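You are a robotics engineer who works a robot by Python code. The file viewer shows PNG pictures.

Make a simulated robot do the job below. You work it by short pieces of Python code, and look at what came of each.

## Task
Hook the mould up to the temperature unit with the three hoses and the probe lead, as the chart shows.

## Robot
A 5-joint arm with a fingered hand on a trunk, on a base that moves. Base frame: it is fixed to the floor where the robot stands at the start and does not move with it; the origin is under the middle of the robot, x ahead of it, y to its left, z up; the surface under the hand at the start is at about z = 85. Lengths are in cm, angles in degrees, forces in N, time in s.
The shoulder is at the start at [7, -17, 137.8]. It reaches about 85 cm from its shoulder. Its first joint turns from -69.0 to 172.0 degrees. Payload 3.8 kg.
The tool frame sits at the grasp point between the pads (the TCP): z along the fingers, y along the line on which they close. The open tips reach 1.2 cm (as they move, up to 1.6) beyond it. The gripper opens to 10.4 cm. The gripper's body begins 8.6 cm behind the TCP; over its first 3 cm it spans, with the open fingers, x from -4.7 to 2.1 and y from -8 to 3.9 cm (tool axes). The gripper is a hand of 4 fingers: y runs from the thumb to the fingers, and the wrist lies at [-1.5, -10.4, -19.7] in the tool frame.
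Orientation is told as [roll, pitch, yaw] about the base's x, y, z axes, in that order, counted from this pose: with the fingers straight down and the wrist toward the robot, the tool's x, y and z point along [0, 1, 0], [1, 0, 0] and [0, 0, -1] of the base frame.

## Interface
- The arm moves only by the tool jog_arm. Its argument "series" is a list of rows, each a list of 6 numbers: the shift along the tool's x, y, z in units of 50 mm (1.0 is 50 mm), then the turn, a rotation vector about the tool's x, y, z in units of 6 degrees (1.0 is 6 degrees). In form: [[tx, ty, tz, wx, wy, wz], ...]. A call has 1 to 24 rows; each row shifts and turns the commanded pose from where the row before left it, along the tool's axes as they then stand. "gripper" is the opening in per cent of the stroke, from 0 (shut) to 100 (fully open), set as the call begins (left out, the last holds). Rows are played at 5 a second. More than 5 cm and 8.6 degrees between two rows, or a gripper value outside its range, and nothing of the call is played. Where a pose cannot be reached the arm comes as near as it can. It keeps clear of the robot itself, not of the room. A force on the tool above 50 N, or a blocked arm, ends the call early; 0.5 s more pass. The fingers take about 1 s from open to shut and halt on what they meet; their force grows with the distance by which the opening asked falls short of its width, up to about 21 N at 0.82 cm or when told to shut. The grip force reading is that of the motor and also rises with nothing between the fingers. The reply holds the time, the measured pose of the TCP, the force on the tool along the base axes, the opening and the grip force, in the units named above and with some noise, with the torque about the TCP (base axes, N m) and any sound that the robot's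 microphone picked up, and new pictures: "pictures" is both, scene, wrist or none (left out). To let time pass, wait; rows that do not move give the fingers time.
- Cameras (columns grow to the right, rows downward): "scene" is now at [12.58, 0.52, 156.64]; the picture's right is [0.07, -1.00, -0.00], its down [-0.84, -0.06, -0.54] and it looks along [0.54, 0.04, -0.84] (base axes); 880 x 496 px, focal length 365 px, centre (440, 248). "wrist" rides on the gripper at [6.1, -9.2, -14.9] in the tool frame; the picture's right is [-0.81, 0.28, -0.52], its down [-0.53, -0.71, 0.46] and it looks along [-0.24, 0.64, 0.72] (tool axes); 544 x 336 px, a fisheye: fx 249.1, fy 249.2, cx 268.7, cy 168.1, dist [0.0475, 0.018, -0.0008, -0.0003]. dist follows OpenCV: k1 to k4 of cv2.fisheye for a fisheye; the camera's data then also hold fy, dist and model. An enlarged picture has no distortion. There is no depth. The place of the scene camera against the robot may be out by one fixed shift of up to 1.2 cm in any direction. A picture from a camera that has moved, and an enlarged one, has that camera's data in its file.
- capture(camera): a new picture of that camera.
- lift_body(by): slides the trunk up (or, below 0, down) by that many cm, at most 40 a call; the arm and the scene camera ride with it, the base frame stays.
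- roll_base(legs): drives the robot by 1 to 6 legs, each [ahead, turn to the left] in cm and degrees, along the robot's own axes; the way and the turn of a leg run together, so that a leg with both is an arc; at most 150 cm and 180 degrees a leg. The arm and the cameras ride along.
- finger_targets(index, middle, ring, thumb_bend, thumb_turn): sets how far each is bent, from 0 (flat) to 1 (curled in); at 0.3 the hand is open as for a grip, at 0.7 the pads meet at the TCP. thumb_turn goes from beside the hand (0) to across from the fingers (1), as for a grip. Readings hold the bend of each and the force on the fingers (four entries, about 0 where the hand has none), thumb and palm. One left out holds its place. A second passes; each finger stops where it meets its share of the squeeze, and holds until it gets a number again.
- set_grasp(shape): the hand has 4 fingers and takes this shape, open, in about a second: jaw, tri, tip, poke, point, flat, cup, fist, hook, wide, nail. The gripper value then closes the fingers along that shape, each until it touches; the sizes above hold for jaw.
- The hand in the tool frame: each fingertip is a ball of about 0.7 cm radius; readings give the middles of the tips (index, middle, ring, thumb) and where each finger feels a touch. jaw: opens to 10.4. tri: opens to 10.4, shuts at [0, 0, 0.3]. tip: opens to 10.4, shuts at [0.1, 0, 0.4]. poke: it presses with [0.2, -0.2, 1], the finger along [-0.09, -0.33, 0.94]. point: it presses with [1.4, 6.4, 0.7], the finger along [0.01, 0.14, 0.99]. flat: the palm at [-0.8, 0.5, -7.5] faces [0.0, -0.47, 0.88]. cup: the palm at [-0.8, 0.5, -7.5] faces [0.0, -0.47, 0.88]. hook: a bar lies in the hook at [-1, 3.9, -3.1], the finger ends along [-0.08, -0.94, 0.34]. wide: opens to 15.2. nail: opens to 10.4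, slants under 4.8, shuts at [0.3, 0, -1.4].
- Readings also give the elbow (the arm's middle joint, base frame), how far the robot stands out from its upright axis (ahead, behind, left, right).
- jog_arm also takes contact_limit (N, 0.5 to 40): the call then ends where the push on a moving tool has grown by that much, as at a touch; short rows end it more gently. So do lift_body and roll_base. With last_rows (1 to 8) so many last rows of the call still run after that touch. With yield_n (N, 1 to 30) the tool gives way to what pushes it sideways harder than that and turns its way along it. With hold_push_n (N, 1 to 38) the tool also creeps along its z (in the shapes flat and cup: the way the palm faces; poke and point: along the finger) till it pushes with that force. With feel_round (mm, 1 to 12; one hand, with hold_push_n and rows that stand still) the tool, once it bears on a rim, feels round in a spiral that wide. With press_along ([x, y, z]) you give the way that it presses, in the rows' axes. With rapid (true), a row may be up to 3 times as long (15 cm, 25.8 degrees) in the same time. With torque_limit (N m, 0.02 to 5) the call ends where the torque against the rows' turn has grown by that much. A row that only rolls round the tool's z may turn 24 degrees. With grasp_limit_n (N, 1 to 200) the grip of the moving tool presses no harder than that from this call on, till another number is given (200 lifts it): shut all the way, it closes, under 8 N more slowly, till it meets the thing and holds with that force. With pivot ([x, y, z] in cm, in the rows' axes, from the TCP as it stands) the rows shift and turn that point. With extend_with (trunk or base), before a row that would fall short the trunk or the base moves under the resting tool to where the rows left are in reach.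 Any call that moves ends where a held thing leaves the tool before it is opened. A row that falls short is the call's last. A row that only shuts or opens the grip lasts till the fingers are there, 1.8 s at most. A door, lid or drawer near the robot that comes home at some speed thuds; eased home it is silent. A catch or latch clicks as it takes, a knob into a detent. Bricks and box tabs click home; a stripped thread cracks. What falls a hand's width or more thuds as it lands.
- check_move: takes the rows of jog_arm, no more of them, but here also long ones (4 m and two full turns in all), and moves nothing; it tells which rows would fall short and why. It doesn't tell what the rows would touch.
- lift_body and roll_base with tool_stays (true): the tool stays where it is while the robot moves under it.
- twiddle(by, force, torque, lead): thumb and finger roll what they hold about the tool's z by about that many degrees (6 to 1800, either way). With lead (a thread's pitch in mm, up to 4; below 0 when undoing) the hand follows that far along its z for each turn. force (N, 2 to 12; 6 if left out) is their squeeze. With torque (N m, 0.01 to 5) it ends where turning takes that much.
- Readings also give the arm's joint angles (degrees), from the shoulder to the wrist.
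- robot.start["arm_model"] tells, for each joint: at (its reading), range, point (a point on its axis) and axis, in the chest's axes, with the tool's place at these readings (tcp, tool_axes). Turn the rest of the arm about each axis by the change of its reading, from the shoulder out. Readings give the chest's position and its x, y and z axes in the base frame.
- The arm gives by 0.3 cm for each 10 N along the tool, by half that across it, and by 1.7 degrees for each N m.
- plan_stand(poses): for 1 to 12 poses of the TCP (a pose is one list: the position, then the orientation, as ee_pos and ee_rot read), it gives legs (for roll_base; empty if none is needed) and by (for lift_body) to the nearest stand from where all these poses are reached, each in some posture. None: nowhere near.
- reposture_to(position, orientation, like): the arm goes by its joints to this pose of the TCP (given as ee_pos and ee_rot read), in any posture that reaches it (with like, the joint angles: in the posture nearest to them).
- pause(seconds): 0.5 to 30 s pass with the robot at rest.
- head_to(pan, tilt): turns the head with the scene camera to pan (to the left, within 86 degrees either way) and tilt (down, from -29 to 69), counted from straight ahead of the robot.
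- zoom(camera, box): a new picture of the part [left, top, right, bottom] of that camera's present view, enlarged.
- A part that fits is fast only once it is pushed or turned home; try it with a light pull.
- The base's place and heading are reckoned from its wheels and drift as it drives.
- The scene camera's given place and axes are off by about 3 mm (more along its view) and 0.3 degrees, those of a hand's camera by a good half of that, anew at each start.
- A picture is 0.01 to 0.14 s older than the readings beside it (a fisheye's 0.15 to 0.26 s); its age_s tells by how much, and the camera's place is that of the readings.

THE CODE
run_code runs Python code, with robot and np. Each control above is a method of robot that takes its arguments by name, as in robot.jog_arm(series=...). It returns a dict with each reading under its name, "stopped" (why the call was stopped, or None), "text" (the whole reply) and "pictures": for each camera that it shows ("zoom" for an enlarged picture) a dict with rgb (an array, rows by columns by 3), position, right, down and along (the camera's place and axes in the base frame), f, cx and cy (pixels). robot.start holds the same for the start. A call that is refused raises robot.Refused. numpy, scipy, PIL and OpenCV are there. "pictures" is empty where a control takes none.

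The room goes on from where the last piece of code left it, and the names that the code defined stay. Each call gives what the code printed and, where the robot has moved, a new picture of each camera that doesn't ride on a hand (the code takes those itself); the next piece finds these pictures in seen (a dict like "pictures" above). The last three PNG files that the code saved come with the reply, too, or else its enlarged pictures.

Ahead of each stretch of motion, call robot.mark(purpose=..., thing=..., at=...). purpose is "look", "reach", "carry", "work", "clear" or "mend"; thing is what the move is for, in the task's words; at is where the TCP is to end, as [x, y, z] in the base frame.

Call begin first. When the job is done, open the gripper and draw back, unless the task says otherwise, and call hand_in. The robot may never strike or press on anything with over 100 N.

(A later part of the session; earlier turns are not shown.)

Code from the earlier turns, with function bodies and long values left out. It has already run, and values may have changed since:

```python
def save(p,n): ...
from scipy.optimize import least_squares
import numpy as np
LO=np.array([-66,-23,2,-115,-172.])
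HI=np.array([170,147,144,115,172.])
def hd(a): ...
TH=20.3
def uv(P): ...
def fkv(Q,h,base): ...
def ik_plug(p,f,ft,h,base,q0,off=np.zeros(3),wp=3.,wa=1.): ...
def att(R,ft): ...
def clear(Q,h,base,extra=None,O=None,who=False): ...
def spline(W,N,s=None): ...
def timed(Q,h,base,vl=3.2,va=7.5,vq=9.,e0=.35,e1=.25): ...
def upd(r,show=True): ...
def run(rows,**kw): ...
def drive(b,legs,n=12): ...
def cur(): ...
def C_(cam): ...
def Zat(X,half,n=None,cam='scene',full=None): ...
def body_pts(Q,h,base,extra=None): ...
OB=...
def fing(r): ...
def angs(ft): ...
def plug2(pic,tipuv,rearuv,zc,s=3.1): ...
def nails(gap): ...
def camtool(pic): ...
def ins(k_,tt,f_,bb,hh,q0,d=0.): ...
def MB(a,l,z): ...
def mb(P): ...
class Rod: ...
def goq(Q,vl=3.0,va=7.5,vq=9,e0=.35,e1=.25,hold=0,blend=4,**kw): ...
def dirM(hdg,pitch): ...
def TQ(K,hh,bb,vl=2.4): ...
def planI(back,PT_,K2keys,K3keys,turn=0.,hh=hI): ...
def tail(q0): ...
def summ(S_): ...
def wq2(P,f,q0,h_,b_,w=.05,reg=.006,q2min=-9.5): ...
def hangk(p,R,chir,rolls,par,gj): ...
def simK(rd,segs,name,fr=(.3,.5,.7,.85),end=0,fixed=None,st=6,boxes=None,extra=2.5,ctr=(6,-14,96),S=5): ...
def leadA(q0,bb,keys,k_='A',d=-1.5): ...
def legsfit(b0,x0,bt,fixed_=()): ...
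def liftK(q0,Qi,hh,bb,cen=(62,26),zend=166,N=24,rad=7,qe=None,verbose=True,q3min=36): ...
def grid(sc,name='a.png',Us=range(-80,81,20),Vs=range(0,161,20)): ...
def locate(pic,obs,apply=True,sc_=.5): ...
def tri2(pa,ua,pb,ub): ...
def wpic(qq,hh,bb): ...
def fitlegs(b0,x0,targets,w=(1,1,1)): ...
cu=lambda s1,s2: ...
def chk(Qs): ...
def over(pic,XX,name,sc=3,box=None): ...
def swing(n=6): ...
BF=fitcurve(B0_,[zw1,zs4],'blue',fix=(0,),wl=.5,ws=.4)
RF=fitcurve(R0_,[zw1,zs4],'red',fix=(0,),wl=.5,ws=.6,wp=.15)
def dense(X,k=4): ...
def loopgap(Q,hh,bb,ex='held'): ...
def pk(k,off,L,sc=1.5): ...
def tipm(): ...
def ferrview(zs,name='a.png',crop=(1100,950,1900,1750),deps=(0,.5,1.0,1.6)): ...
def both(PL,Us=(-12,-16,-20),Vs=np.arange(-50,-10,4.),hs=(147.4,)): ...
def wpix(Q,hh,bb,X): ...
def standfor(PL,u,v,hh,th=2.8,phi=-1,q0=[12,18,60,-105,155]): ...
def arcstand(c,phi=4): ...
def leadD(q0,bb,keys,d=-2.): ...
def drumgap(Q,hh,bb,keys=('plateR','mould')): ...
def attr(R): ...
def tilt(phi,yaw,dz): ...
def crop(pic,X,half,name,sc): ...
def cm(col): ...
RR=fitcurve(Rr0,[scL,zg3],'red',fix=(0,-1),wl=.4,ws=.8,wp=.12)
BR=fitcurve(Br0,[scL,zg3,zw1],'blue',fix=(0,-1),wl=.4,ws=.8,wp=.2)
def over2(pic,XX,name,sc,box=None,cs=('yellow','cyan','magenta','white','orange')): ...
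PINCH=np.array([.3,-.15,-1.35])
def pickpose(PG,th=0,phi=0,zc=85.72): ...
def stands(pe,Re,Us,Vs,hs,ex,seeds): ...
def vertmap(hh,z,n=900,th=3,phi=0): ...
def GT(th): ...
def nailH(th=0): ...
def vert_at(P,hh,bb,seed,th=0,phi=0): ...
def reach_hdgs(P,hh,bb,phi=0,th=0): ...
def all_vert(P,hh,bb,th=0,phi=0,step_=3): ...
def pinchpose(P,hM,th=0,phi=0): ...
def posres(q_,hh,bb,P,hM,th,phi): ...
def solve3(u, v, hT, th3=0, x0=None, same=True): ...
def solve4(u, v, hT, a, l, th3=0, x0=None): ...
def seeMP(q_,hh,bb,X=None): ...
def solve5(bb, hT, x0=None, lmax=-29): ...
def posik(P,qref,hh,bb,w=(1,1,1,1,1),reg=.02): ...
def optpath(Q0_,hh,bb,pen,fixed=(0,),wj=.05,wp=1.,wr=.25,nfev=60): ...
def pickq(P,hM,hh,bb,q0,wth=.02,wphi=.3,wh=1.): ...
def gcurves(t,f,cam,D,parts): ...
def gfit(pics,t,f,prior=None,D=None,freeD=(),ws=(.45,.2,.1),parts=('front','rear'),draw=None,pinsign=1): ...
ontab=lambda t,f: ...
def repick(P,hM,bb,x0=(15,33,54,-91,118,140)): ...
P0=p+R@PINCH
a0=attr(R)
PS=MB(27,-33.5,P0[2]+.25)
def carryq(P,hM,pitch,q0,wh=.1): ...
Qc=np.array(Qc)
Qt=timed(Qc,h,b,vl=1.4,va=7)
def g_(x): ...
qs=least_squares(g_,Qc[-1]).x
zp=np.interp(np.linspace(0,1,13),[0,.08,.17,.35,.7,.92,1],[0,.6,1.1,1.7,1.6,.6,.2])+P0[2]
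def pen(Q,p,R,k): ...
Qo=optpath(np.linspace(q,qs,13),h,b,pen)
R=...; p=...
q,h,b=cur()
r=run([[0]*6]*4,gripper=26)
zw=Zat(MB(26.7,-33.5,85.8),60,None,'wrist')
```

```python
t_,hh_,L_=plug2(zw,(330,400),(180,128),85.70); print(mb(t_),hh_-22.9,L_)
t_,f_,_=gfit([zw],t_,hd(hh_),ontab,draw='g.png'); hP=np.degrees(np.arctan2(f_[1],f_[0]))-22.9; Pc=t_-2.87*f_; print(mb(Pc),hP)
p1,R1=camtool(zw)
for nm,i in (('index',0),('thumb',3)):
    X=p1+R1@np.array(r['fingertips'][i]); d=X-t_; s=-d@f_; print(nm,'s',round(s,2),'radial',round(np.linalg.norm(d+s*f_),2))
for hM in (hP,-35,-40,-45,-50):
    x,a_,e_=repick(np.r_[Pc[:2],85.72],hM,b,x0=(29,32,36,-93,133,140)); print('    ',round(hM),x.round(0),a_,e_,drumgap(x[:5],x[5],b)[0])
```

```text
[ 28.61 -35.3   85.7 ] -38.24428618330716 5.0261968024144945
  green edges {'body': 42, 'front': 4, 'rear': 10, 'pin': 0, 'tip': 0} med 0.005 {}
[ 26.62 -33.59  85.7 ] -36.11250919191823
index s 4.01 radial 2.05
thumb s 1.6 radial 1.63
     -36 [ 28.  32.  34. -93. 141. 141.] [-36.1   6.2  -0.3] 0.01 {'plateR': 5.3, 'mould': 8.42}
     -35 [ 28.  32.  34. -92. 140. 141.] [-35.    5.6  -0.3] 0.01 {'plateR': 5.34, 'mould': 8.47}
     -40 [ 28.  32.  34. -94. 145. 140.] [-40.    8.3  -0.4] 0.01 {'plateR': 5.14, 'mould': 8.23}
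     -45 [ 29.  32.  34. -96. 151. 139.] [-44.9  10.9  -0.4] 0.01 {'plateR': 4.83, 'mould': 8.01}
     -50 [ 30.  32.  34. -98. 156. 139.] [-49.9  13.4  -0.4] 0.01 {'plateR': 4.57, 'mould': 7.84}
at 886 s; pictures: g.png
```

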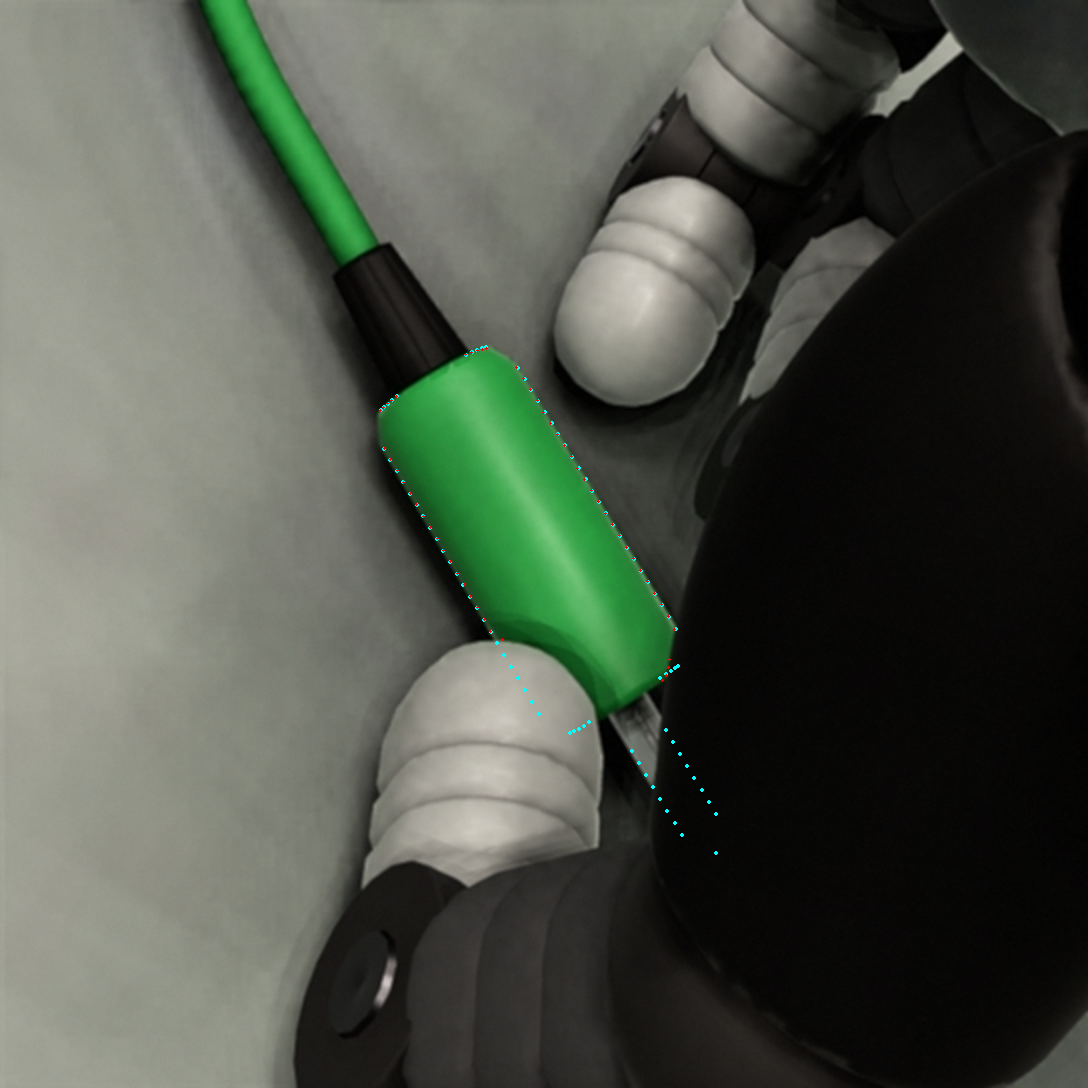

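```python
def repick(P,hM,bb,x0=(15,33,54,-91,118,140),q3=34,wh=1.):
    def g(x):
        p,R,_=fkv(x[:5],x[5],bb); a=attr(R); dh=(a[0]-22.9-hM+180)%360-180
        return np.r_[3*(p+R@PINCH-P),wh*dh,.5*a[2],.1*a[1],.5*max(q3-x[2],0),.5*max(-110-x[3],0)]
    r=least_squares(g,np.array(x0,float),bounds=(np.r_[LO+2,110],np.r_[HI-2,148.5])); p,R,_=fkv(r.x[:5],r.x[5],bb); a=attr(R); a[0]-=22.9
    return r.x,a.round(1),np.abs(p+R@PINCH-P).max().round(2)
q,h,b=cur(); Pc=np.r_[Pc[:2],85.72]
for q3 in (34,30,26):
    x,a_,e_=repick(Pc,hP+2,b,x0=(29,32,36,-93,133,140),q3=q3); print(q3,x.round(1),a_,e_)
x,a_,e_=repick(Pc,hP+2,b,x0=(29,32,36,-93,133,140),q3=32); qr=x[:5]; h3=x[5]; hU=h3+3.5
def pen(Q,p,R,k):
    zmin=np.interp(np.linspace(0,1,len(Q)),[0,.8,1],[94,91,80]); v=p[:,:2]@hd(TH+90)[:2]
    return np.r_[2*np.maximum(zmin-p[:,2],0),2*np.maximum(-72-v,0),2*np.maximum(4.5-clear(Q,hU,b,nails(3),O={k:OB[k] for k in OB if k not in('table','apron')}),0)]
Qo=optpath(np.linspace(q,qr,15),hU,b,pen)
for x in Qo:
    p,R,_=fkv(x,hU,b); print(x.round(0),mb(p+R@PINCH),(attr(R)-[22.9,0,0]).round(0),{k:v[0] for k,v in clear(x,hU,b,nails(3),who=True).items()})
Qt=timed(Qo,h,b); print(len(Qt),hU); Qt=timed(Qo,h,b,vl=4.2,va=8.5,vq=14,e0=1,e1=1); print(len(Qt),chk(Qt[:25]))
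```

```text
34 [ 27.7  31.6  33.9 -92.1 138.8 140.8] [-34.1   5.1  -0.3] 0.01
30 [ 29.8  31.6  29.9 -90.6 137.3 141. ] [-34.1   3.6  -0.2] 0.01
26 [ 32.   31.7  26.  -89.3 135.7 141.1] [-34.1   2.1  -0.1] 0.0
[-61. 108.  63.  58.  64.] [ 26.66 -33.46 109.73] [-181.    5.    4.] {}
[-57. 101.  68.  45.  71.] [ 27.06 -33.71 107.61] [-196.    2.    1.] {}
[-52.  94.  73.  32.  76.] [ 27.54 -33.94 105.48] [149.   1.  -2.] {}
[-48.  87.  78.  19.  81.] [ 28.   -34.15 103.44] [134.   1.  -6.] {}
[-44.  80.  82.   5.  86.] [ 28.41 -34.38 101.55] [119.   2.  -9.] {}
[-39.  72.  85.  -9.  90.] [ 28.73 -34.61  99.86] [104.   4. -11.] {}
[-33.  65.  87. -23.  93.] [ 28.97 -34.82  98.35] [ 88.   7. -12.] {}
[-27.  58.  88. -37.  96.] [ 29.17 -35.    96.99] [ 73.   9. -12.] {}
[-20.  52.  87. -50.  99.] [ 29.31 -35.12  95.75] [ 57.  11. -10.] {}
[-13.  46.  84. -62. 104.] [ 29.36 -35.17  94.59] [41. 12. -7.] {}
[ -5.  42.  79. -73. 109.] [ 29.28 -35.12  93.49] [25. 11. -4.] {}
[  3.  38.  71. -82. 114.] [ 29.02 -34.96  92.37] [10. 10. -1.] {}
[ 11.  36.  60. -88. 121.] [ 28.52 -34.66  91.2 ] [-6.  8.  1.] {'table': 5.4}
[ 20.  33.  47. -91. 129.] [ 27.74 -34.2   90.1 ] [-20.   5.   1.] {'table': 4.3}
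[ 29.  32.  32. -91. 138.] [ 26.62 -33.59  89.22] [-34.   4.  -0.] {'table': 3.5}
32 144.41684540911294
27 every row is in reach
at 886 s; pictures: scene
```

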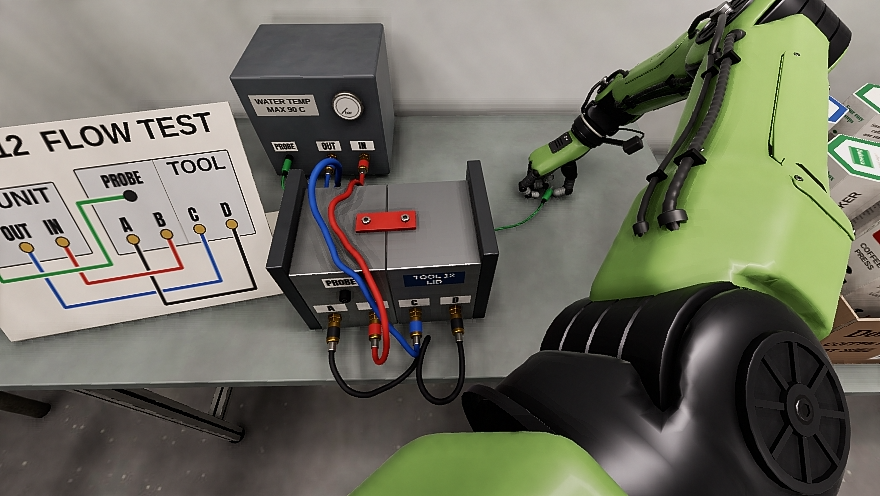

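```python
r=upd(robot.lift_body(by=float(hU-cur()[1])))
zw=Zat(Pc,26,None,'wrist'); t2,f2,_=gfit([zw],t_,f_,ontab,draw='g.png'); print(mb(t2-2.87*f2),np.degrees(np.arctan2(f2[1],f2[0]))-22.9)
zs=Zat(Pc,25); t3,f3,_=gfit([zs],t_,f_,ontab); print(mb(t3-2.87*f3),np.degrees(np.arctan2(f3[1],f3[0]))-22.9); save(C_('wrist'),'w.png')
```

```text
t 889.1 stop None pos [66.15, -21.43, 108.33] rot [5.0, 3.7, 118.3] F [-0.9, -0.4, 0.4] gap 2.73 gf 0.0 q [-61.4 108.4  62.6  58.1  64. ] base [  1.06 -31.02  64.72] h 144.46
  green edges {'body': 48, 'front': 10, 'rear': 10, 'pin': 0, 'tip': 0} med 0.013 {}
[ 26.8  -33.69  85.7 ] -36.09234975947549
  green edges {'body': 48, 'front': 10, 'rear': 5, 'pin': 0, 'tip': 0} med 0.016 {}
[ 26.65 -33.41  85.7 ] -35.73667052822296
at 889 s; pictures: scene, g.png, w.png
```

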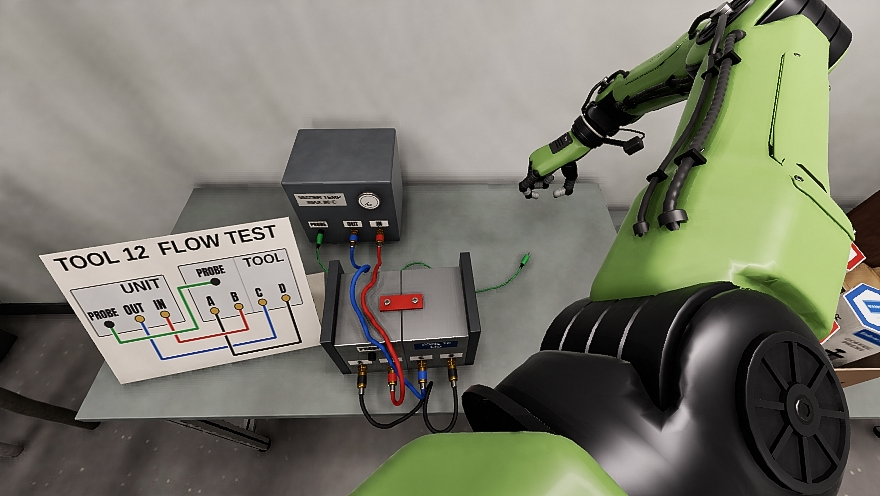

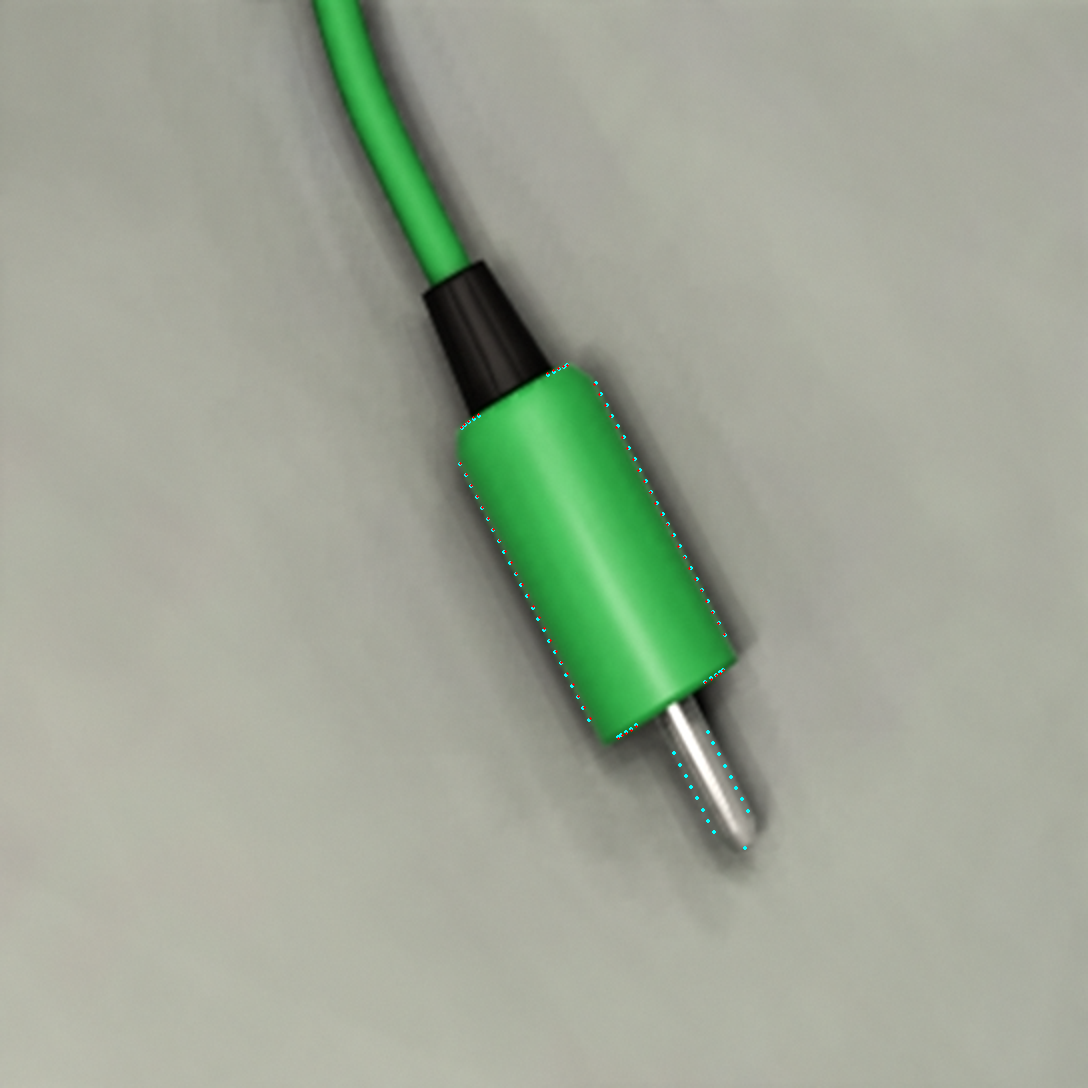

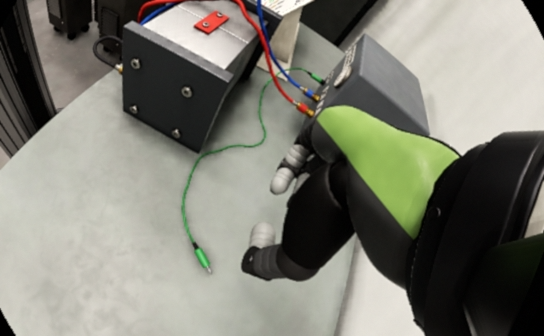

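```python
q,h,b=cur(); Pc=MB(26.68,-33.55,85.72)
x,a_,e_=repick(Pc,-35,b,x0=np.r_[qr,h3],q3=32); qr=x[:5]; h3=x[5]; print(x,a_)
Qo2=Qo+np.linspace(0,1,len(Qo))[:,None]*(qr-Qo[-1])
robot.mark(purpose='reach',thing='probe lead plug',at=list(fkv(qr,h3,b)[0]))
r=goq(Qo2,vl=3.2,va=8.2,vq=9,hold=1); fing(r)
q,h,b=cur(); zw=Zat(Pc,55,None,'wrist'); t_,f_,_=gfit([zw],t2,f2,ontab,draw='g.png'); p1,R1=camtool(zw)
print('plug centre in tool',R1.T@(t_-2.87*f_-p1),'dir',R1.T@f_, 'rel. to pinch',mb(t_-2.87*f_)-mb(p1+R1@PINCH),attr(R1)-[22.9,0,0],np.degrees(np.arctan2(f_[1],f_[0]))-22.9)
```

```text
[ 28.86  31.65  31.92 -91.6  139.   140.78] [-35.    4.9  -0.3]
t 892.6 stop None pos [69.67, -21.51, 95.26] rot [10.4, -11.1, 4.0] F [0.5, -0.8, 0.3] gap 2.73 gf 0.1 q [-24.   55.3  87.5 -42.   97.1] base [  1.03 -30.95  64.72] h 144.56
    ["joints allow a turn about the tool's z of: [0.0, 0.0]"]
t 896.6 stop None pos [66.0, -21.6, 88.15] rot [5.1, -0.2, -95.7] F [-0.7, -0.2, -0.4] gap 2.73 gf 0.0 q [ 28.6  31.7  32.5 -91.6 139.1] base [  1.02 -30.99  64.72] h 144.56
    ["joints allow a turn about the tool's z of: [0.0, 0.0]"]
   tips [[0.16, 2.16, -1.35], [-0.88, -0.36, -4.72], [-2.55, -0.75, -5.52], [0.3, -2.21, -1.5]] ff [0.0, 0.1, 0.0, 0.0, 0.0, 0.0] bend [0.71, 0.93, 0.95, 0.5, 1.0]
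  green edges {'body': 29, 'front': 10, 'rear': 0, 'pin': 0, 'tip': 0} med 0.013 {}
plug centre in tool [-0.19 -0.13  2.2 ] dir [1.   0.02 0.09] rel. to pinch [-0.15  0.08 -3.57] [-34.8    5.16  -0.06] -35.822894353273796
at 897 s; pictures: scene, g.png
```

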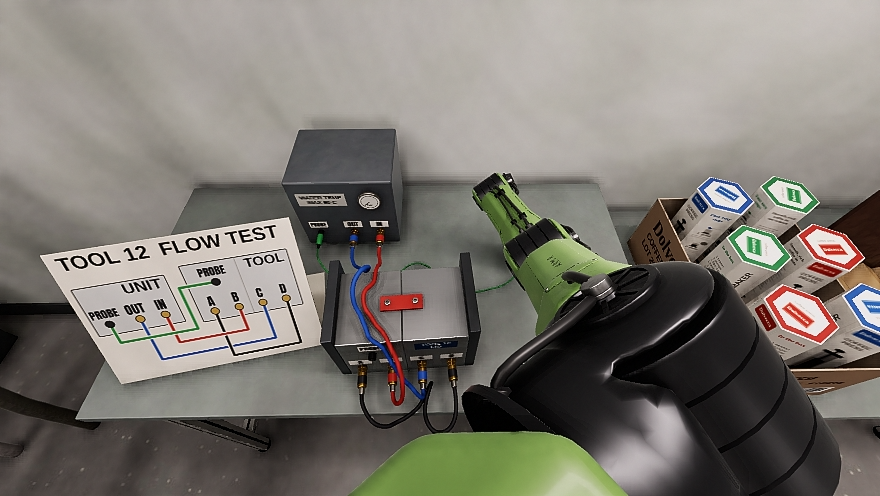

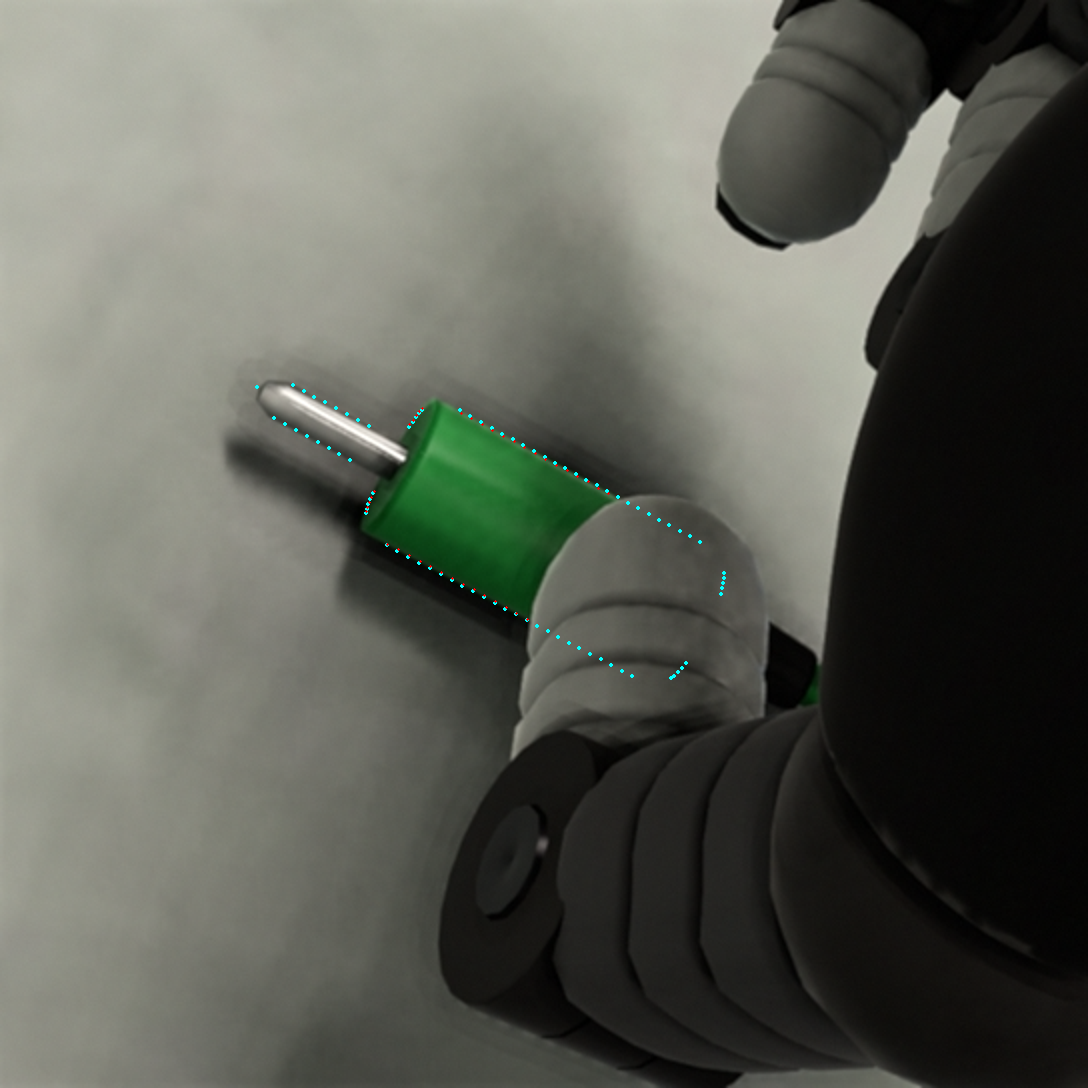

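```python
r=upd(robot.lift_body(by=-3.95,contact_limit=2.5)); fing(r)
zw=Zat(Pc,55,None,'wrist'); t_,f_,_=gfit([zw],t_,f_,ontab,draw='g.png'); p1,R1=camtool(zw)
print('plug centre in tool',R1.T@(t_-2.87*f_-p1),'dir',R1.T@f_)
```

```text
t 899.6 stop the force on the tool changed by as much as was asked; the commanded pose is now the measured one pos [66.09, -21.54, 84.41] rot [5.1, -0.1, -95.7] F [0.1, 0.4, 0.5] gap 2.73 gf 0.1 q [ 28.8  31.7  32.2 -91.4 139.1] base [  0.89 -30.94  64.72] h 140.8
    ['touch: [-, -, -, [-0.2, -2.25, -0.72]]']
   tips [[0.16, 2.16, -1.35], [-0.88, -0.36, -4.72], [-2.55, -0.75, -5.52], [0.16, -2.1, -1.48]] ff [0.0, 0.1, 0.1, 0.0, 0.6, 0.0] bend [0.71, 0.93, 0.95, 0.5, 1.0]
  green edges {'body': 42, 'front': 10, 'rear': 0, 'pin': 0, 'tip': 0} med 0.002 {}
plug centre in tool [ 0.05 -0.01 -1.42] dir [1.   0.02 0.09]
at 900 s; pictures: scene, g.png
```

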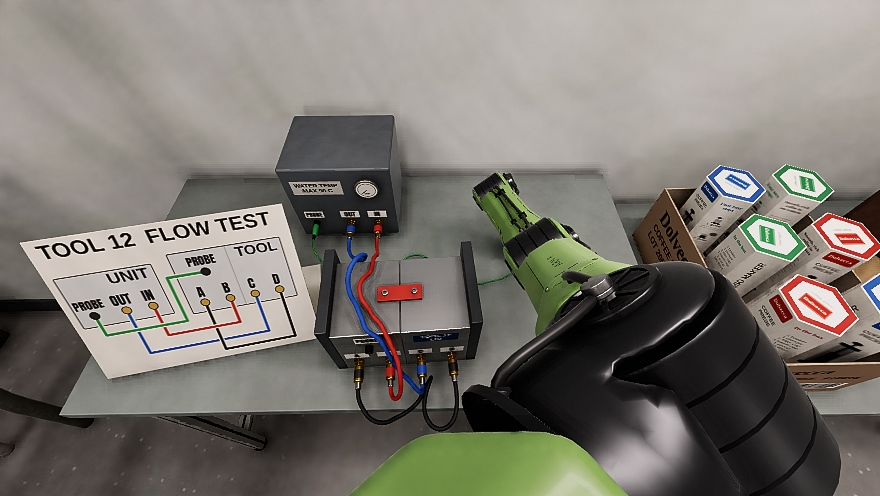

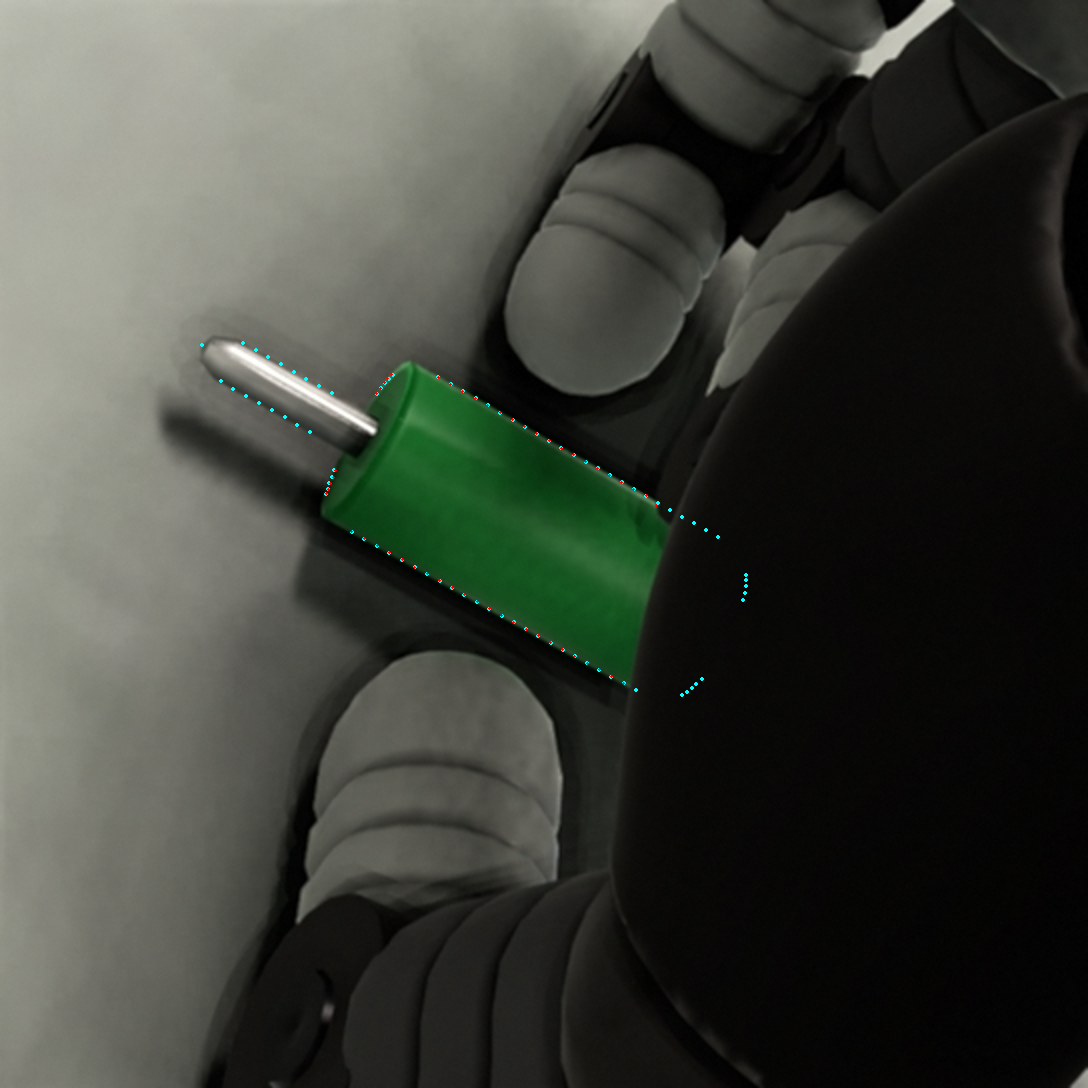

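```python
r=run([[0]*6]*4,gripper=0,grasp_limit_n=5); fing(r)
zw=Zat(Pc,55,None,'wrist'); t_,f_,_=gfit([zw],t_,f_,ontab,draw='g.png'); p1,R1=camtool(zw)
tip_t=R1.T@(t_-p1); ft=R1.T@f_; print('tip in tool',tip_t,'dir',ft,angs(ft),'centre',tip_t-2.87*ft)
```

```text
t 901.5 stop None pos [66.07, -21.56, 84.39] rot [5.1, -0.1, -95.7] F [-0.2, 0.5, 0.3] gap 0.82 gf 4.9 q [ 28.7  31.7  32.2 -91.4 139.1] base [  0.9  -30.94  64.72] h 140.8
    ['mean force: [0.08, -0.08, 0.51]', 'touch: [[0.45, 0.53, -1.27], -, -, [0.3, -0.9, -1.43]]', "joints allow a turn about the tool's z of: [10.0, 0.0]"]
   tips [[0.39, 1.0, -1.37], [-0.8, -0.42, -5.36], [-2.57, -0.59, -6.25], [0.4, -1.3, -1.58]] ff [4.7, 0.1, 0.1, 0.1, 4.7, 0.1] bend [0.75, 0.98, 1.0, 0.5, 1.0]
  green edges {'body': 29, 'front': 10, 'rear': 0, 'pin': 0, 'tip': 0} med 0.005 {}
tip in tool [ 2.96 -0.15 -1.18] dir [ 1.   -0.    0.09] [ 5.2 -0. ] centre [ 0.1  -0.15 -1.44]
at 902 s; pictures: scene, g.png
```

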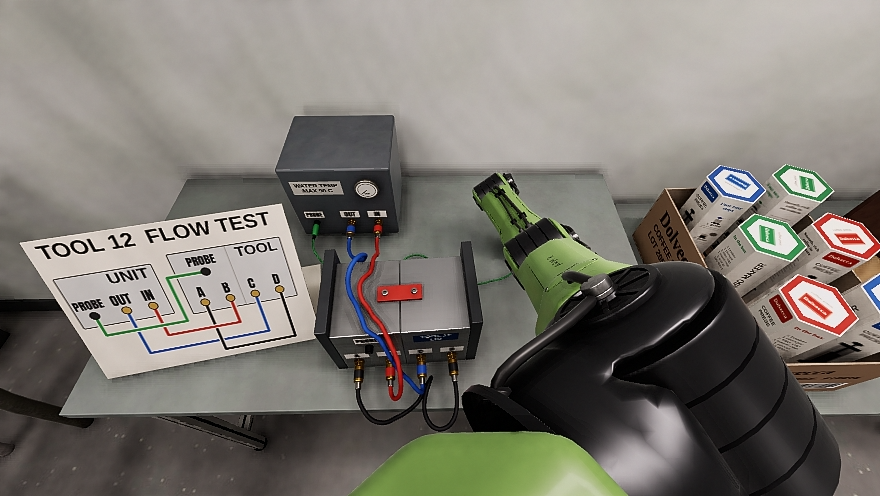

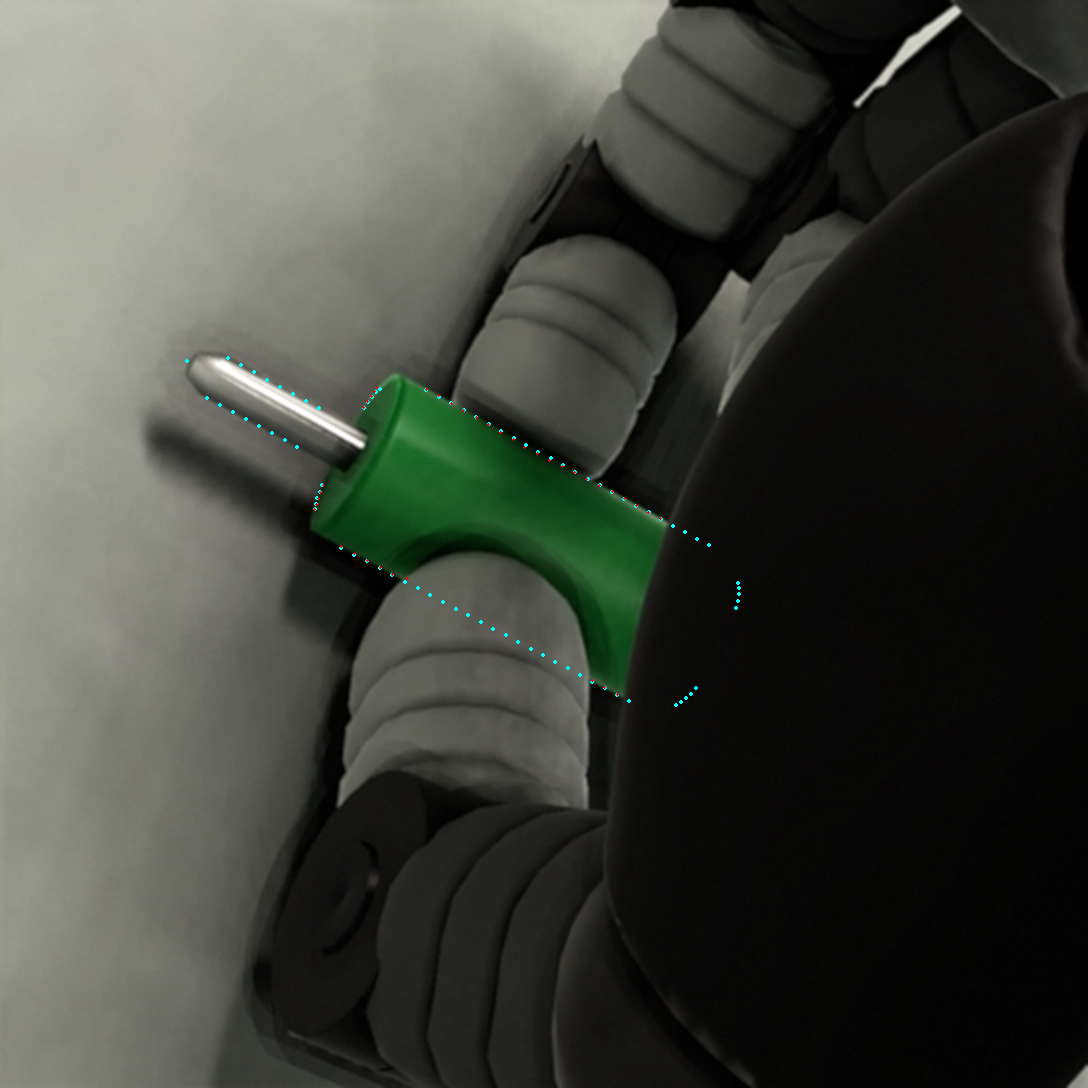

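```python
q,h,b=cur(); tipn,ftn=tip_t.copy(),ft.copy()
def heldG(): return (np.array([[.35,1.0,-1.35],[.3,-1.3,-1.55],[.2,-3,-2.2],[.3,2.7,-2.],tipn-.2*ftn,tipn-2.0*ftn,tipn-3.8*ftn,tipn-5.2*ftn]),np.array([.7,.7,.95,.95,.2,.66,.66,.35]))
for s_ in (-10,-14,-18,-22,-26):
    for t in (10,14,18,22,26,30):
        bb=drive(b,[[s_,t]],1)[-1]; q1_,ph1,e1=ins('MP',tipn,ftn,bb,148.5,[0,10,100,-100,130],-2); q_,ph,e=ins('MP',tipn,ftn,bb,148.5,q1_,1.6)
        if e<.02 and q_[3]>-113 and ph<36: print((s_,t),uv(bb).round(1),round(bb[2]-TH),'phi',ph1,ph,q_.round(0),seeMP(q1_,148.5,bb)[0],seeMP(q_,148.5,bb),loopgap(q_,148.5,bb,heldG())[:2])
```

```text
(-10, 18) [-16.9 -38. ] 56 phi 40.3 34.9 [  -3.    5.  104. -101.  147.] 9.0 (1.4, array([  3.4,   2.3, 113.2])) [[(-1.1, 14)], [(-0.8, 7)]]
(-10, 22) [-16.6 -38.2] 60 phi 36.4 30.3 [  -3.    7.  104. -105.  151.] 9.0 (1.4, array([  3.4,   3.6, 113.2])) [[(-1.4, 14)], [(-1.0, 7)]]
(-10, 26) [-16.3 -38.4] 64 phi 31.7 25.1 [  -3.    9.  103. -109.  154.] 9.0 (1.4, array([  3.4,   5.2, 113. ])) [[(-1.5, 14)], [(-1.3, 7)]]
(-14, 18) [-19.6 -40.9] 56 phi 39.3 34.3 [   4.    5.   96. -100.  146.] 9.0 (1.4, array([  3.4,   2.5, 113.2])) [[(-1.1, 14)], [(-0.8, 7)]]
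(-14, 22) [-19.2 -41.2] 60 phi 35.2 29.9 [   4.    7.   96. -104.  150.] 9.0 (1.4, array([  3.4,   3.8, 113.2])) [[(-1.4, 14)], [(-1.1, 7)]]
(-14, 26) [-18.8 -41.5] 64 phi 30.4 24.7 [   4.   10.   95. -108.  153.] 9.0 (1.4, array([  3.4,   5.3, 113. ])) [[(-1.5, 14)], [(-1.3, 7)]]
(-14, 30) [-18.4 -41.8] 68 phi 24.8 18.9 [   5.   12.   94. -113.  156.] 9.0 (1.3, array([  3.4,   6.9, 112.7])) [[(-1.1, 14)], [(-1.5, 7)]]
(-18, 18) [-22.3 -43.9] 56 phi 38.4 34.0 [ 11.   5.  88. -99. 146.] 9.0 (1.4, array([  3.4,   2.5, 113.2])) [[(-1.2, 14)], [(-0.8, 7)]]
(-18, 22) [-21.8 -44.2] 60 phi 34.4 29.7 [  11.    8.   88. -102.  149.] 9.0 (1.4, array([  3.4,   3.8, 113.2])) [[(-1.4, 14)], [(-1.1, 7)]]
(-18, 26) [-21.3 -44.6] 64 phi 29.7 24.8 [  11.   10.   87. -106.  152.] 9.0 (1.4, array([  3.4,   5.2, 113. ])) [[(-1.5, 14)], [(-1.3, 7)]]
(-18, 30) [-20.7 -45. ] 68 phi 24.1 19.3 [  11.   12.   85. -111.  154.] 9.0 (1.3, array([  3.4,   6.8, 112.7])) [[(-1.1, 14)], [(-1.5, 7)]]
(-22, 18) [-25.  -46.8] 56 phi 37.8 33.9 [ 18.   5.  78. -96. 145.] 9.0 (1.4, array([  3.4,   2.6, 113.2])) [[(-1.2, 14)], [(-0.8, 7)]]
(-22, 22) [-24.4 -47.3] 60 phi 33.8 29.9 [ 18.   8.  78. -99. 148.] 9.0 (1.4, array([  3.4,   3.8, 113.2])) [[(-1.4, 14)], [(-1.1, 7)]]
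(-22, 26) [-23.8 -47.7] 64 phi 29.3 25.3 [  18.   10.   77. -103.  151.] 9.0 (1.4, array([  3.4,   5.1, 113. ])) [[(-1.6, 14)], [(-1.3, 7)]]
(-22, 30) [-23.1 -48.1] 68 phi 24.1 20.1 [  18.   12.   76. -107.  153.] 9.0 (1.3, array([  3.4,   6.6, 112.8])) [[(-1.2, 14)], [(-1.5, 7)]]
(-26, 18) [-27.7 -49.7] 56 phi 37.3 34.1 [ 26.   6.  66. -91. 144.] 9.0 (1.4, array([  3.4,   2.5, 113.2])) [[(-1.2, 14)], [(-0.8, 7)]]
(-26, 22) [-27.  -50.3] 60 phi 33.6 30.3 [ 25.   8.  67. -95. 147.] 9.0 (1.4, array([  3.4,   3.6, 113.2])) [[(-1.4, 14)], [(-1.0, 7)]]
(-26, 26) [-26.2 -50.8] 64 phi 29.3 26.1 [ 25.  10.  66. -98. 149.] 9.0 (1.4, array([  3.4,   4.8, 113.1])) [[(-1.6, 14)], [(-1.3, 7)]]
(-26, 30) [-25.5 -51.3] 68 phi 24.5 21.5 [  25.   13.   65. -102.  152.] 9.0 (1.3, array([  3.4,   6.2, 112.9])) [[(-1.3, 14)], [(-1.4, 7)]]
at 902 s; pictures: none, as the robot has not moved
```

```python
LEG2=[-15,26]; b2=drive(b,[LEG2],1)[-1]; hT=148.5
ANC=MB(24,-0.5,88)   # where the lead passes under the red hose
print(np.array([mb(x) for x in RR]).round(1).tolist()); print(np.array([mb(x) for x in BR]).round(1).tolist())
def leadlen(Xb):
    """shortest way from the unit's plug, under the red hose, over the mould's rear edge, to the boot"""
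    x=mb(Xb); a=np.array([24,-1,87.]); base=27.2-np.linalg.norm(np.array([16.5,-.3,101.7])-a); best=1e9
    t=(16.5-a[0])/(x[0]-a[0]) if x[0]<16.5 else None
    if t is None or (a+t*(x-a))[2]>101.7 or (a+t*(x-a))[1]<-17: return base+np.linalg.norm(x-a)
    for l in np.linspace(-15,0,16):
        e=np.array([16.5,l,101.7]); best=min(best,base+np.linalg.norm(e-a)+np.linalg.norm(x-e))
    return best
def rep(Q,hh,bb):
    for x,b_ in zip(np.atleast_2d(Q),np.broadcast_to(bb,(len(np.atleast_2d(Q)),3))):
        p,R,_=fkv(x,hh,b_); a=att(R,ftn); print(np.round(x).astype(int),'tip',mb(p+R@tipn).round(1),'hdgM %.0f pitch %.0f phi %.0f'%(a[0]-22.9,a[1],a[2]),'lead %.0f'%leadlen(p+R@(tipn-5.6*ftn)),{k:v[0] for k,v in clear(x,hh,b_,heldG(),O={k:OB[k] for k in OB if k not in('blue1','blue2','blue3')},who=True).items() if v[0]<3},[g_[0][0] for g_ in loopgap(x,hh,b_,heldG())[:2]])
for P_ in ((4,-8,120),(10,-10,120),(2,-4,118),(14,-12,118)):
    qm=wq2(MB(*P_),dirM(0,10),np.array([15,20,95,-100,150.]),hT,b2,w=.01); rep(qm,hT,b2); rep(qm,hT,b); print()
```

```text
[[29.3, 3.0, 90.9], [27.3, 3.1, 91.0], [24.9, 2.6, 91.9], [23.2, 2.3, 93.4], [22.0, 2.3, 94.7], [21.3, 2.6, 95.7], [20.3, 2.3, 97.1], [18.8, 1.2, 99.9], [17.9, 0.9, 101.9], [17.1, 0.6, 103.2], [16.5, 0.4, 104.3], [11.4, 2.7, 103.9]]
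[[29.7, 9.5, 90.9], [27.5, 9.3, 90.7], [24.8, 8.6, 91.5], [22.4, 7.9, 93.0], [21.3, 7.4, 94.5], [20.6, 7.1, 95.4], [20.5, 7.4, 96.2], [18.6, 6.7, 101.8], [15.9, 4.7, 104.6], [14.9, 3.7, 106.2], [14.3, 3.2, 107.0], [13.8, 3.3, 108.1], [13.5, 3.6, 109.9], [10.0, 4.0, 110.8]]
[  -3   37  139 -110  -17] tip [  3.2  -6.4 116.9] hdgM -182 pitch -47 phi 28 lead 49 {} [13.6, 8.4]
[  -3   37  139 -110  -17] tip [ 14.6 -17.7 116.9] hdgM 152 pitch -47 phi 28 lead 50 {} [21.7, 18.3]

[ -21   56  139 -108  167] tip [ 12.3  -9.4 122. ] hdgM 21 pitch 44 phi 16 lead 47 {} [19.1, 14.0]
[ -21   56  139 -108  167] tip [ 21.5 -24.4 122. ] hdgM -5 pitch 44 phi 16 lead 50 {} [28.6, 25.8]

[   0   29  139 -109  -12] tip [  0.1  -2.3 116.1] hdgM -193 pitch -39 phi 16 lead 49 {} [12.8, 7.8]
[   0   29  139 -109  -12] tip [ 13.7 -12.7 116.1] hdgM 141 pitch -39 phi 16 lead 47 {} [18.2, 15.1]

[ -23   60  134 -108  167] tip [ 15.  -11.6 121. ] hdgM 25 pitch 43 phi 8 lead 46 {} [19.2, 14.8]
[ -23   60  134 -108  167] tip [ 23.  -27.6 121. ] hdgM -1 pitch 43 phi 8 lead 51 {} [29.5, 25.3]
at 902 s; pictures: none, as the robot has not moved
```

```python
q,h,b=cur()
qpre,_,_=ins('MP',tipn,ftn,b2,hT,[4,10,95,-105,150],-2.0)
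qw=ik_plug(MB(-3.2,6.0,98.6),dirM(0,3),ftn,hT,b2,qpre,off=tipn); rep(qw,hT,b2); rep(qpre,hT,b2)
def qtip(P_,hg,pt,q0,bb,w=.01):
    def g(x):
        p,R,_=fkv(x,hT,bb); return np.r_[p+R@tipn-MB(*P_),w*57.3*(R@ftn-dirM(hg,pt)),.004*(x-q0),.5*max(x[2]-132,0),.5*max(-108-x[3],0),.5*max(x[4]-160,0)]
    return least_squares(g,np.clip(q0,LO+5.1,HI-5.1),bounds=(LO+5,HI-5)).x
for P_ in ((18,-11,112),(20,-10,112),(22,-11,110)):
    qm=qtip(P_,0,10,np.array([15,30,85,-100,145.]),b2); rep(qm,hT,b2); rep(qm,hT,b); print()
```

```text
[ -3   5 107 -98 155] tip [-3.2  6.  98.6] hdgM 0 pitch 3 phi 41 lead 53 {} [1.9, 2.5]
[   0    7  101 -105  154] tip [-2.1  3.  96.4] hdgM 0 pitch -0 phi 30 lead 52 {'sMP': 2.0} [-1.1, 0.0]
[  -8   43  113 -108  158] tip [ 18. -11. 112.] hdgM 8 pitch 32 phi 13 lead 37 {} [12.5, 10.2]
[  -8   43  113 -108  158] tip [ 25.9 -28.4 112. ] hdgM -18 pitch 32 phi 13 lead 45 {} [24.7, 20.6]

[  -3   42  108 -108  155] tip [ 20. -10. 112.] hdgM 7 pitch 30 phi 12 lead 36 {} [12.1, 9.4]
[  -3   42  108 -108  155] tip [ 28.2 -28.3 112. ] hdgM -19 pitch 30 phi 12 lead 45 {} [24.9, 21.0]

[   1   41   99 -108  150] tip [ 22. -11. 110.] hdgM 7 pitch 26 phi 8 lead 35 {} [12.0, 9.9]
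[   1   41   99 -108  150] tip [ 29.5 -30.1 110. ] hdgM -19 pitch 26 phi 8 lead 45 {} [24.9, 21.7]
at 902 s; pictures: none, as the robot has not moved
```

```python
qm=qtip((18,-11,112),0,10,np.array([15,30,85,-100,145.]),b2)
OH={k:OB[k] for k in OB if k not in('blue1','blue2','blue3','table','apron')}
def pen(Q,p,R,k): return np.r_[2*np.maximum(5-clear(Q,hT,b,heldG(),O=OH),0)]
Qb=optpath(np.linspace(q,qm,9),hT,b,pen); rep(Qb,hT,b); print()
BP=drive(b,[LEG2],6); rep(np.tile(qm,(len(BP),1)),hT,BP); print()
HO=np.vstack([dense(RF),dense(BF)])
def hosegap(Q,hh,bb):
    P,r_,_,_=body_pts(np.atleast_2d(Q),hh,bb,heldG()); return (np.linalg.norm(P[:,:,None]-HO,axis=-1).min(-1)-r_-.45).min(-1)
def pen(Q,p,R,k):
    return np.r_[2*np.maximum(np.interp(np.linspace(0,1,len(Q)),[0,.75,1],[4,3.5,2.4])-clear(Q,hT,b2,heldG(),O=OH),0),2*np.maximum(np.interp(np.linspace(0,1,len(Q)),[0,.7,1],[3,2.2,1.6])-hosegap(Q,hT,b2),0),np.maximum(Q[:,4]-163,0)]
K_=[qm,qtip((8,-8,112),0,10,qm,b2),qtip((-1,-4,110),0,10,qm,b2),qtip((-4,3,106),0,10,qw,b2),qw]
Qd=optpath(spline(K_,14),hT,b2,pen); rep(Qd,hT,b2)
```

```text
[ 29  32  32 -91 139] tip [ 28.9 -35.   93.5] hdgM -35 pitch 0 phi -0 lead 42 {} [25.1, 23.4]
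[ 23  32  45 -97 141] tip [ 29.2 -34.1  95.3] hdgM -33 pitch 3 phi 0 lead 42 {} [24.7, 23.0]
[  18   32   58 -101  143] tip [ 29.3 -33.3  97.4] hdgM -31 pitch 7 phi 1 lead 42 {} [23.9, 22.3]
[  13   33   69 -104  145] tip [ 29.1 -32.4  99.6] hdgM -29 pitch 11 phi 3 lead 42 {} [23.0, 21.1]
[   8   35   79 -106  148] tip [ 28.7 -31.6 101.9] hdgM -26 pitch 15 phi 4 lead 42 {} [22.5, 20.3]
[   4   36   89 -107  150] tip [ 28.2 -30.7 104.3] hdgM -24 pitch 19 phi 6 lead 42 {} [22.4, 19.9]
[   0   38   98 -108  153] tip [ 27.5 -29.9 106.8] hdgM -22 pitch 23 phi 9 lead 43 {} [22.8, 20.0]
[  -4   40  106 -108  155] tip [ 26.7 -29.1 109.4] hdgM -20 pitch 28 phi 11 lead 44 {} [23.6, 20.1]
[  -8   43  113 -108  158] tip [ 25.9 -28.4 112. ] hdgM -18 pitch 32 phi 13 lead 45 {} [24.7, 20.6]

[  -8   43  113 -108  158] tip [ 25.9 -28.4 112. ] hdgM -18 pitch 32 phi 13 lead 45 {} [24.7, 20.6]
[  -8   43  113 -108  158] tip [ 25.2 -25.2 112. ] hdgM -14 pitch 32 phi 13 lead 43 {} [23.3, 18.8]
[  -8   43  113 -108  158] tip [ 24.2 -22.2 112. ] hdgM -10 pitch 32 phi 13 lead 41 {} [21.8, 17.2]
[  -8   43  113 -108  158] tip [ 23.  -19.2 112. ] hdgM -6 pitch 32 phi 13 lead 40 {} [19.4, 16.0]
[  -8   43  113 -108  158] tip [ 21.5 -16.4 112. ] hdgM -1 pitch 32 phi 13 lead 38 {} [16.9, 14.9]
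[  -8   43  113 -108  158] tip [ 19.9 -13.6 112. ] hdgM 3 pitch 32 phi 13 lead 38 {} [14.6, 12.4]
[  -8   43  113 -108  158] tip [ 18. -11. 112.] hdgM 8 pitch 32 phi 13 lead 37 {} [12.5, 10.2]

[  -8   43  113 -108  158] tip [ 18. -11. 112.] hdgM 8 pitch 32 phi 13 lead 37 {} [12.5, 10.2]
[  -9   40  117 -109  160] tip [ 15.7  -9.7 111.8] hdgM 6 pitch 31 phi 17 lead 38 {} [11.4, 9.0]
[  -9   37  120 -109  160] tip [ 13.4  -8.5 111.5] hdgM 5 pitch 30 phi 21 lead 39 {} [10.6, 8.0]
[  -9   34  123 -109  161] tip [ 11.2  -7.2 111.3] hdgM 4 pitch 28 phi 25 lead 40 {} [9.9, 7.3]
[ -10   31  125 -109  161] tip [  9.   -5.8 111. ] hdgM 3 pitch 26 phi 29 lead 42 {} [8.2, 7.0]
[  -9   28  127 -109  160] tip [  7.   -4.5 110.6] hdgM 2 pitch 24 phi 32 lead 43 {} [6.8, 6.4]
[  -9   24  127 -109  160] tip [  5.  -3. 110.] hdgM 1 pitch 21 phi 35 lead 45 {} [5.9, 5.5]
[  -8   20  127 -109  159] tip [  3.2  -1.5 109.4] hdgM 0 pitch 18 phi 38 lead 47 {} [4.8, 4.6]
[  -7   16  126 -109  158] tip [  1.6   0.1 108.5] hdgM 0 pitch 15 phi 40 lead 48 {} [3.4, 3.2]
[  -6   13  124 -108  157] tip [  0.1   1.6 107.3] hdgM -0 pitch 12 phi 41 lead 50 {} [2.5, 2.2]
[  -5   10  122 -107  156] tip [ -1.1   3.1 105.8] hdgM -0 pitch 9 phi 41 lead 51 {} [1.9, 1.9]
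[  -4    8  117 -105  156] tip [ -2.    4.2 103.7] hdgM -0 pitch 7 phi 41 lead 52 {} [1.9, 2.0]
[  -3    6  112 -102  156] tip [ -2.7   5.2 101.3] hdgM -0 pitch 5 phi 41 lead 53 {} [2.4, 2.3]
[ -3   5 107 -98 155] tip [-3.2  6.  98.6] hdgM 0 pitch 3 phi 41 lead 53 {} [1.9, 2.5]
at 902 s; pictures: none, as the robot has not moved
```

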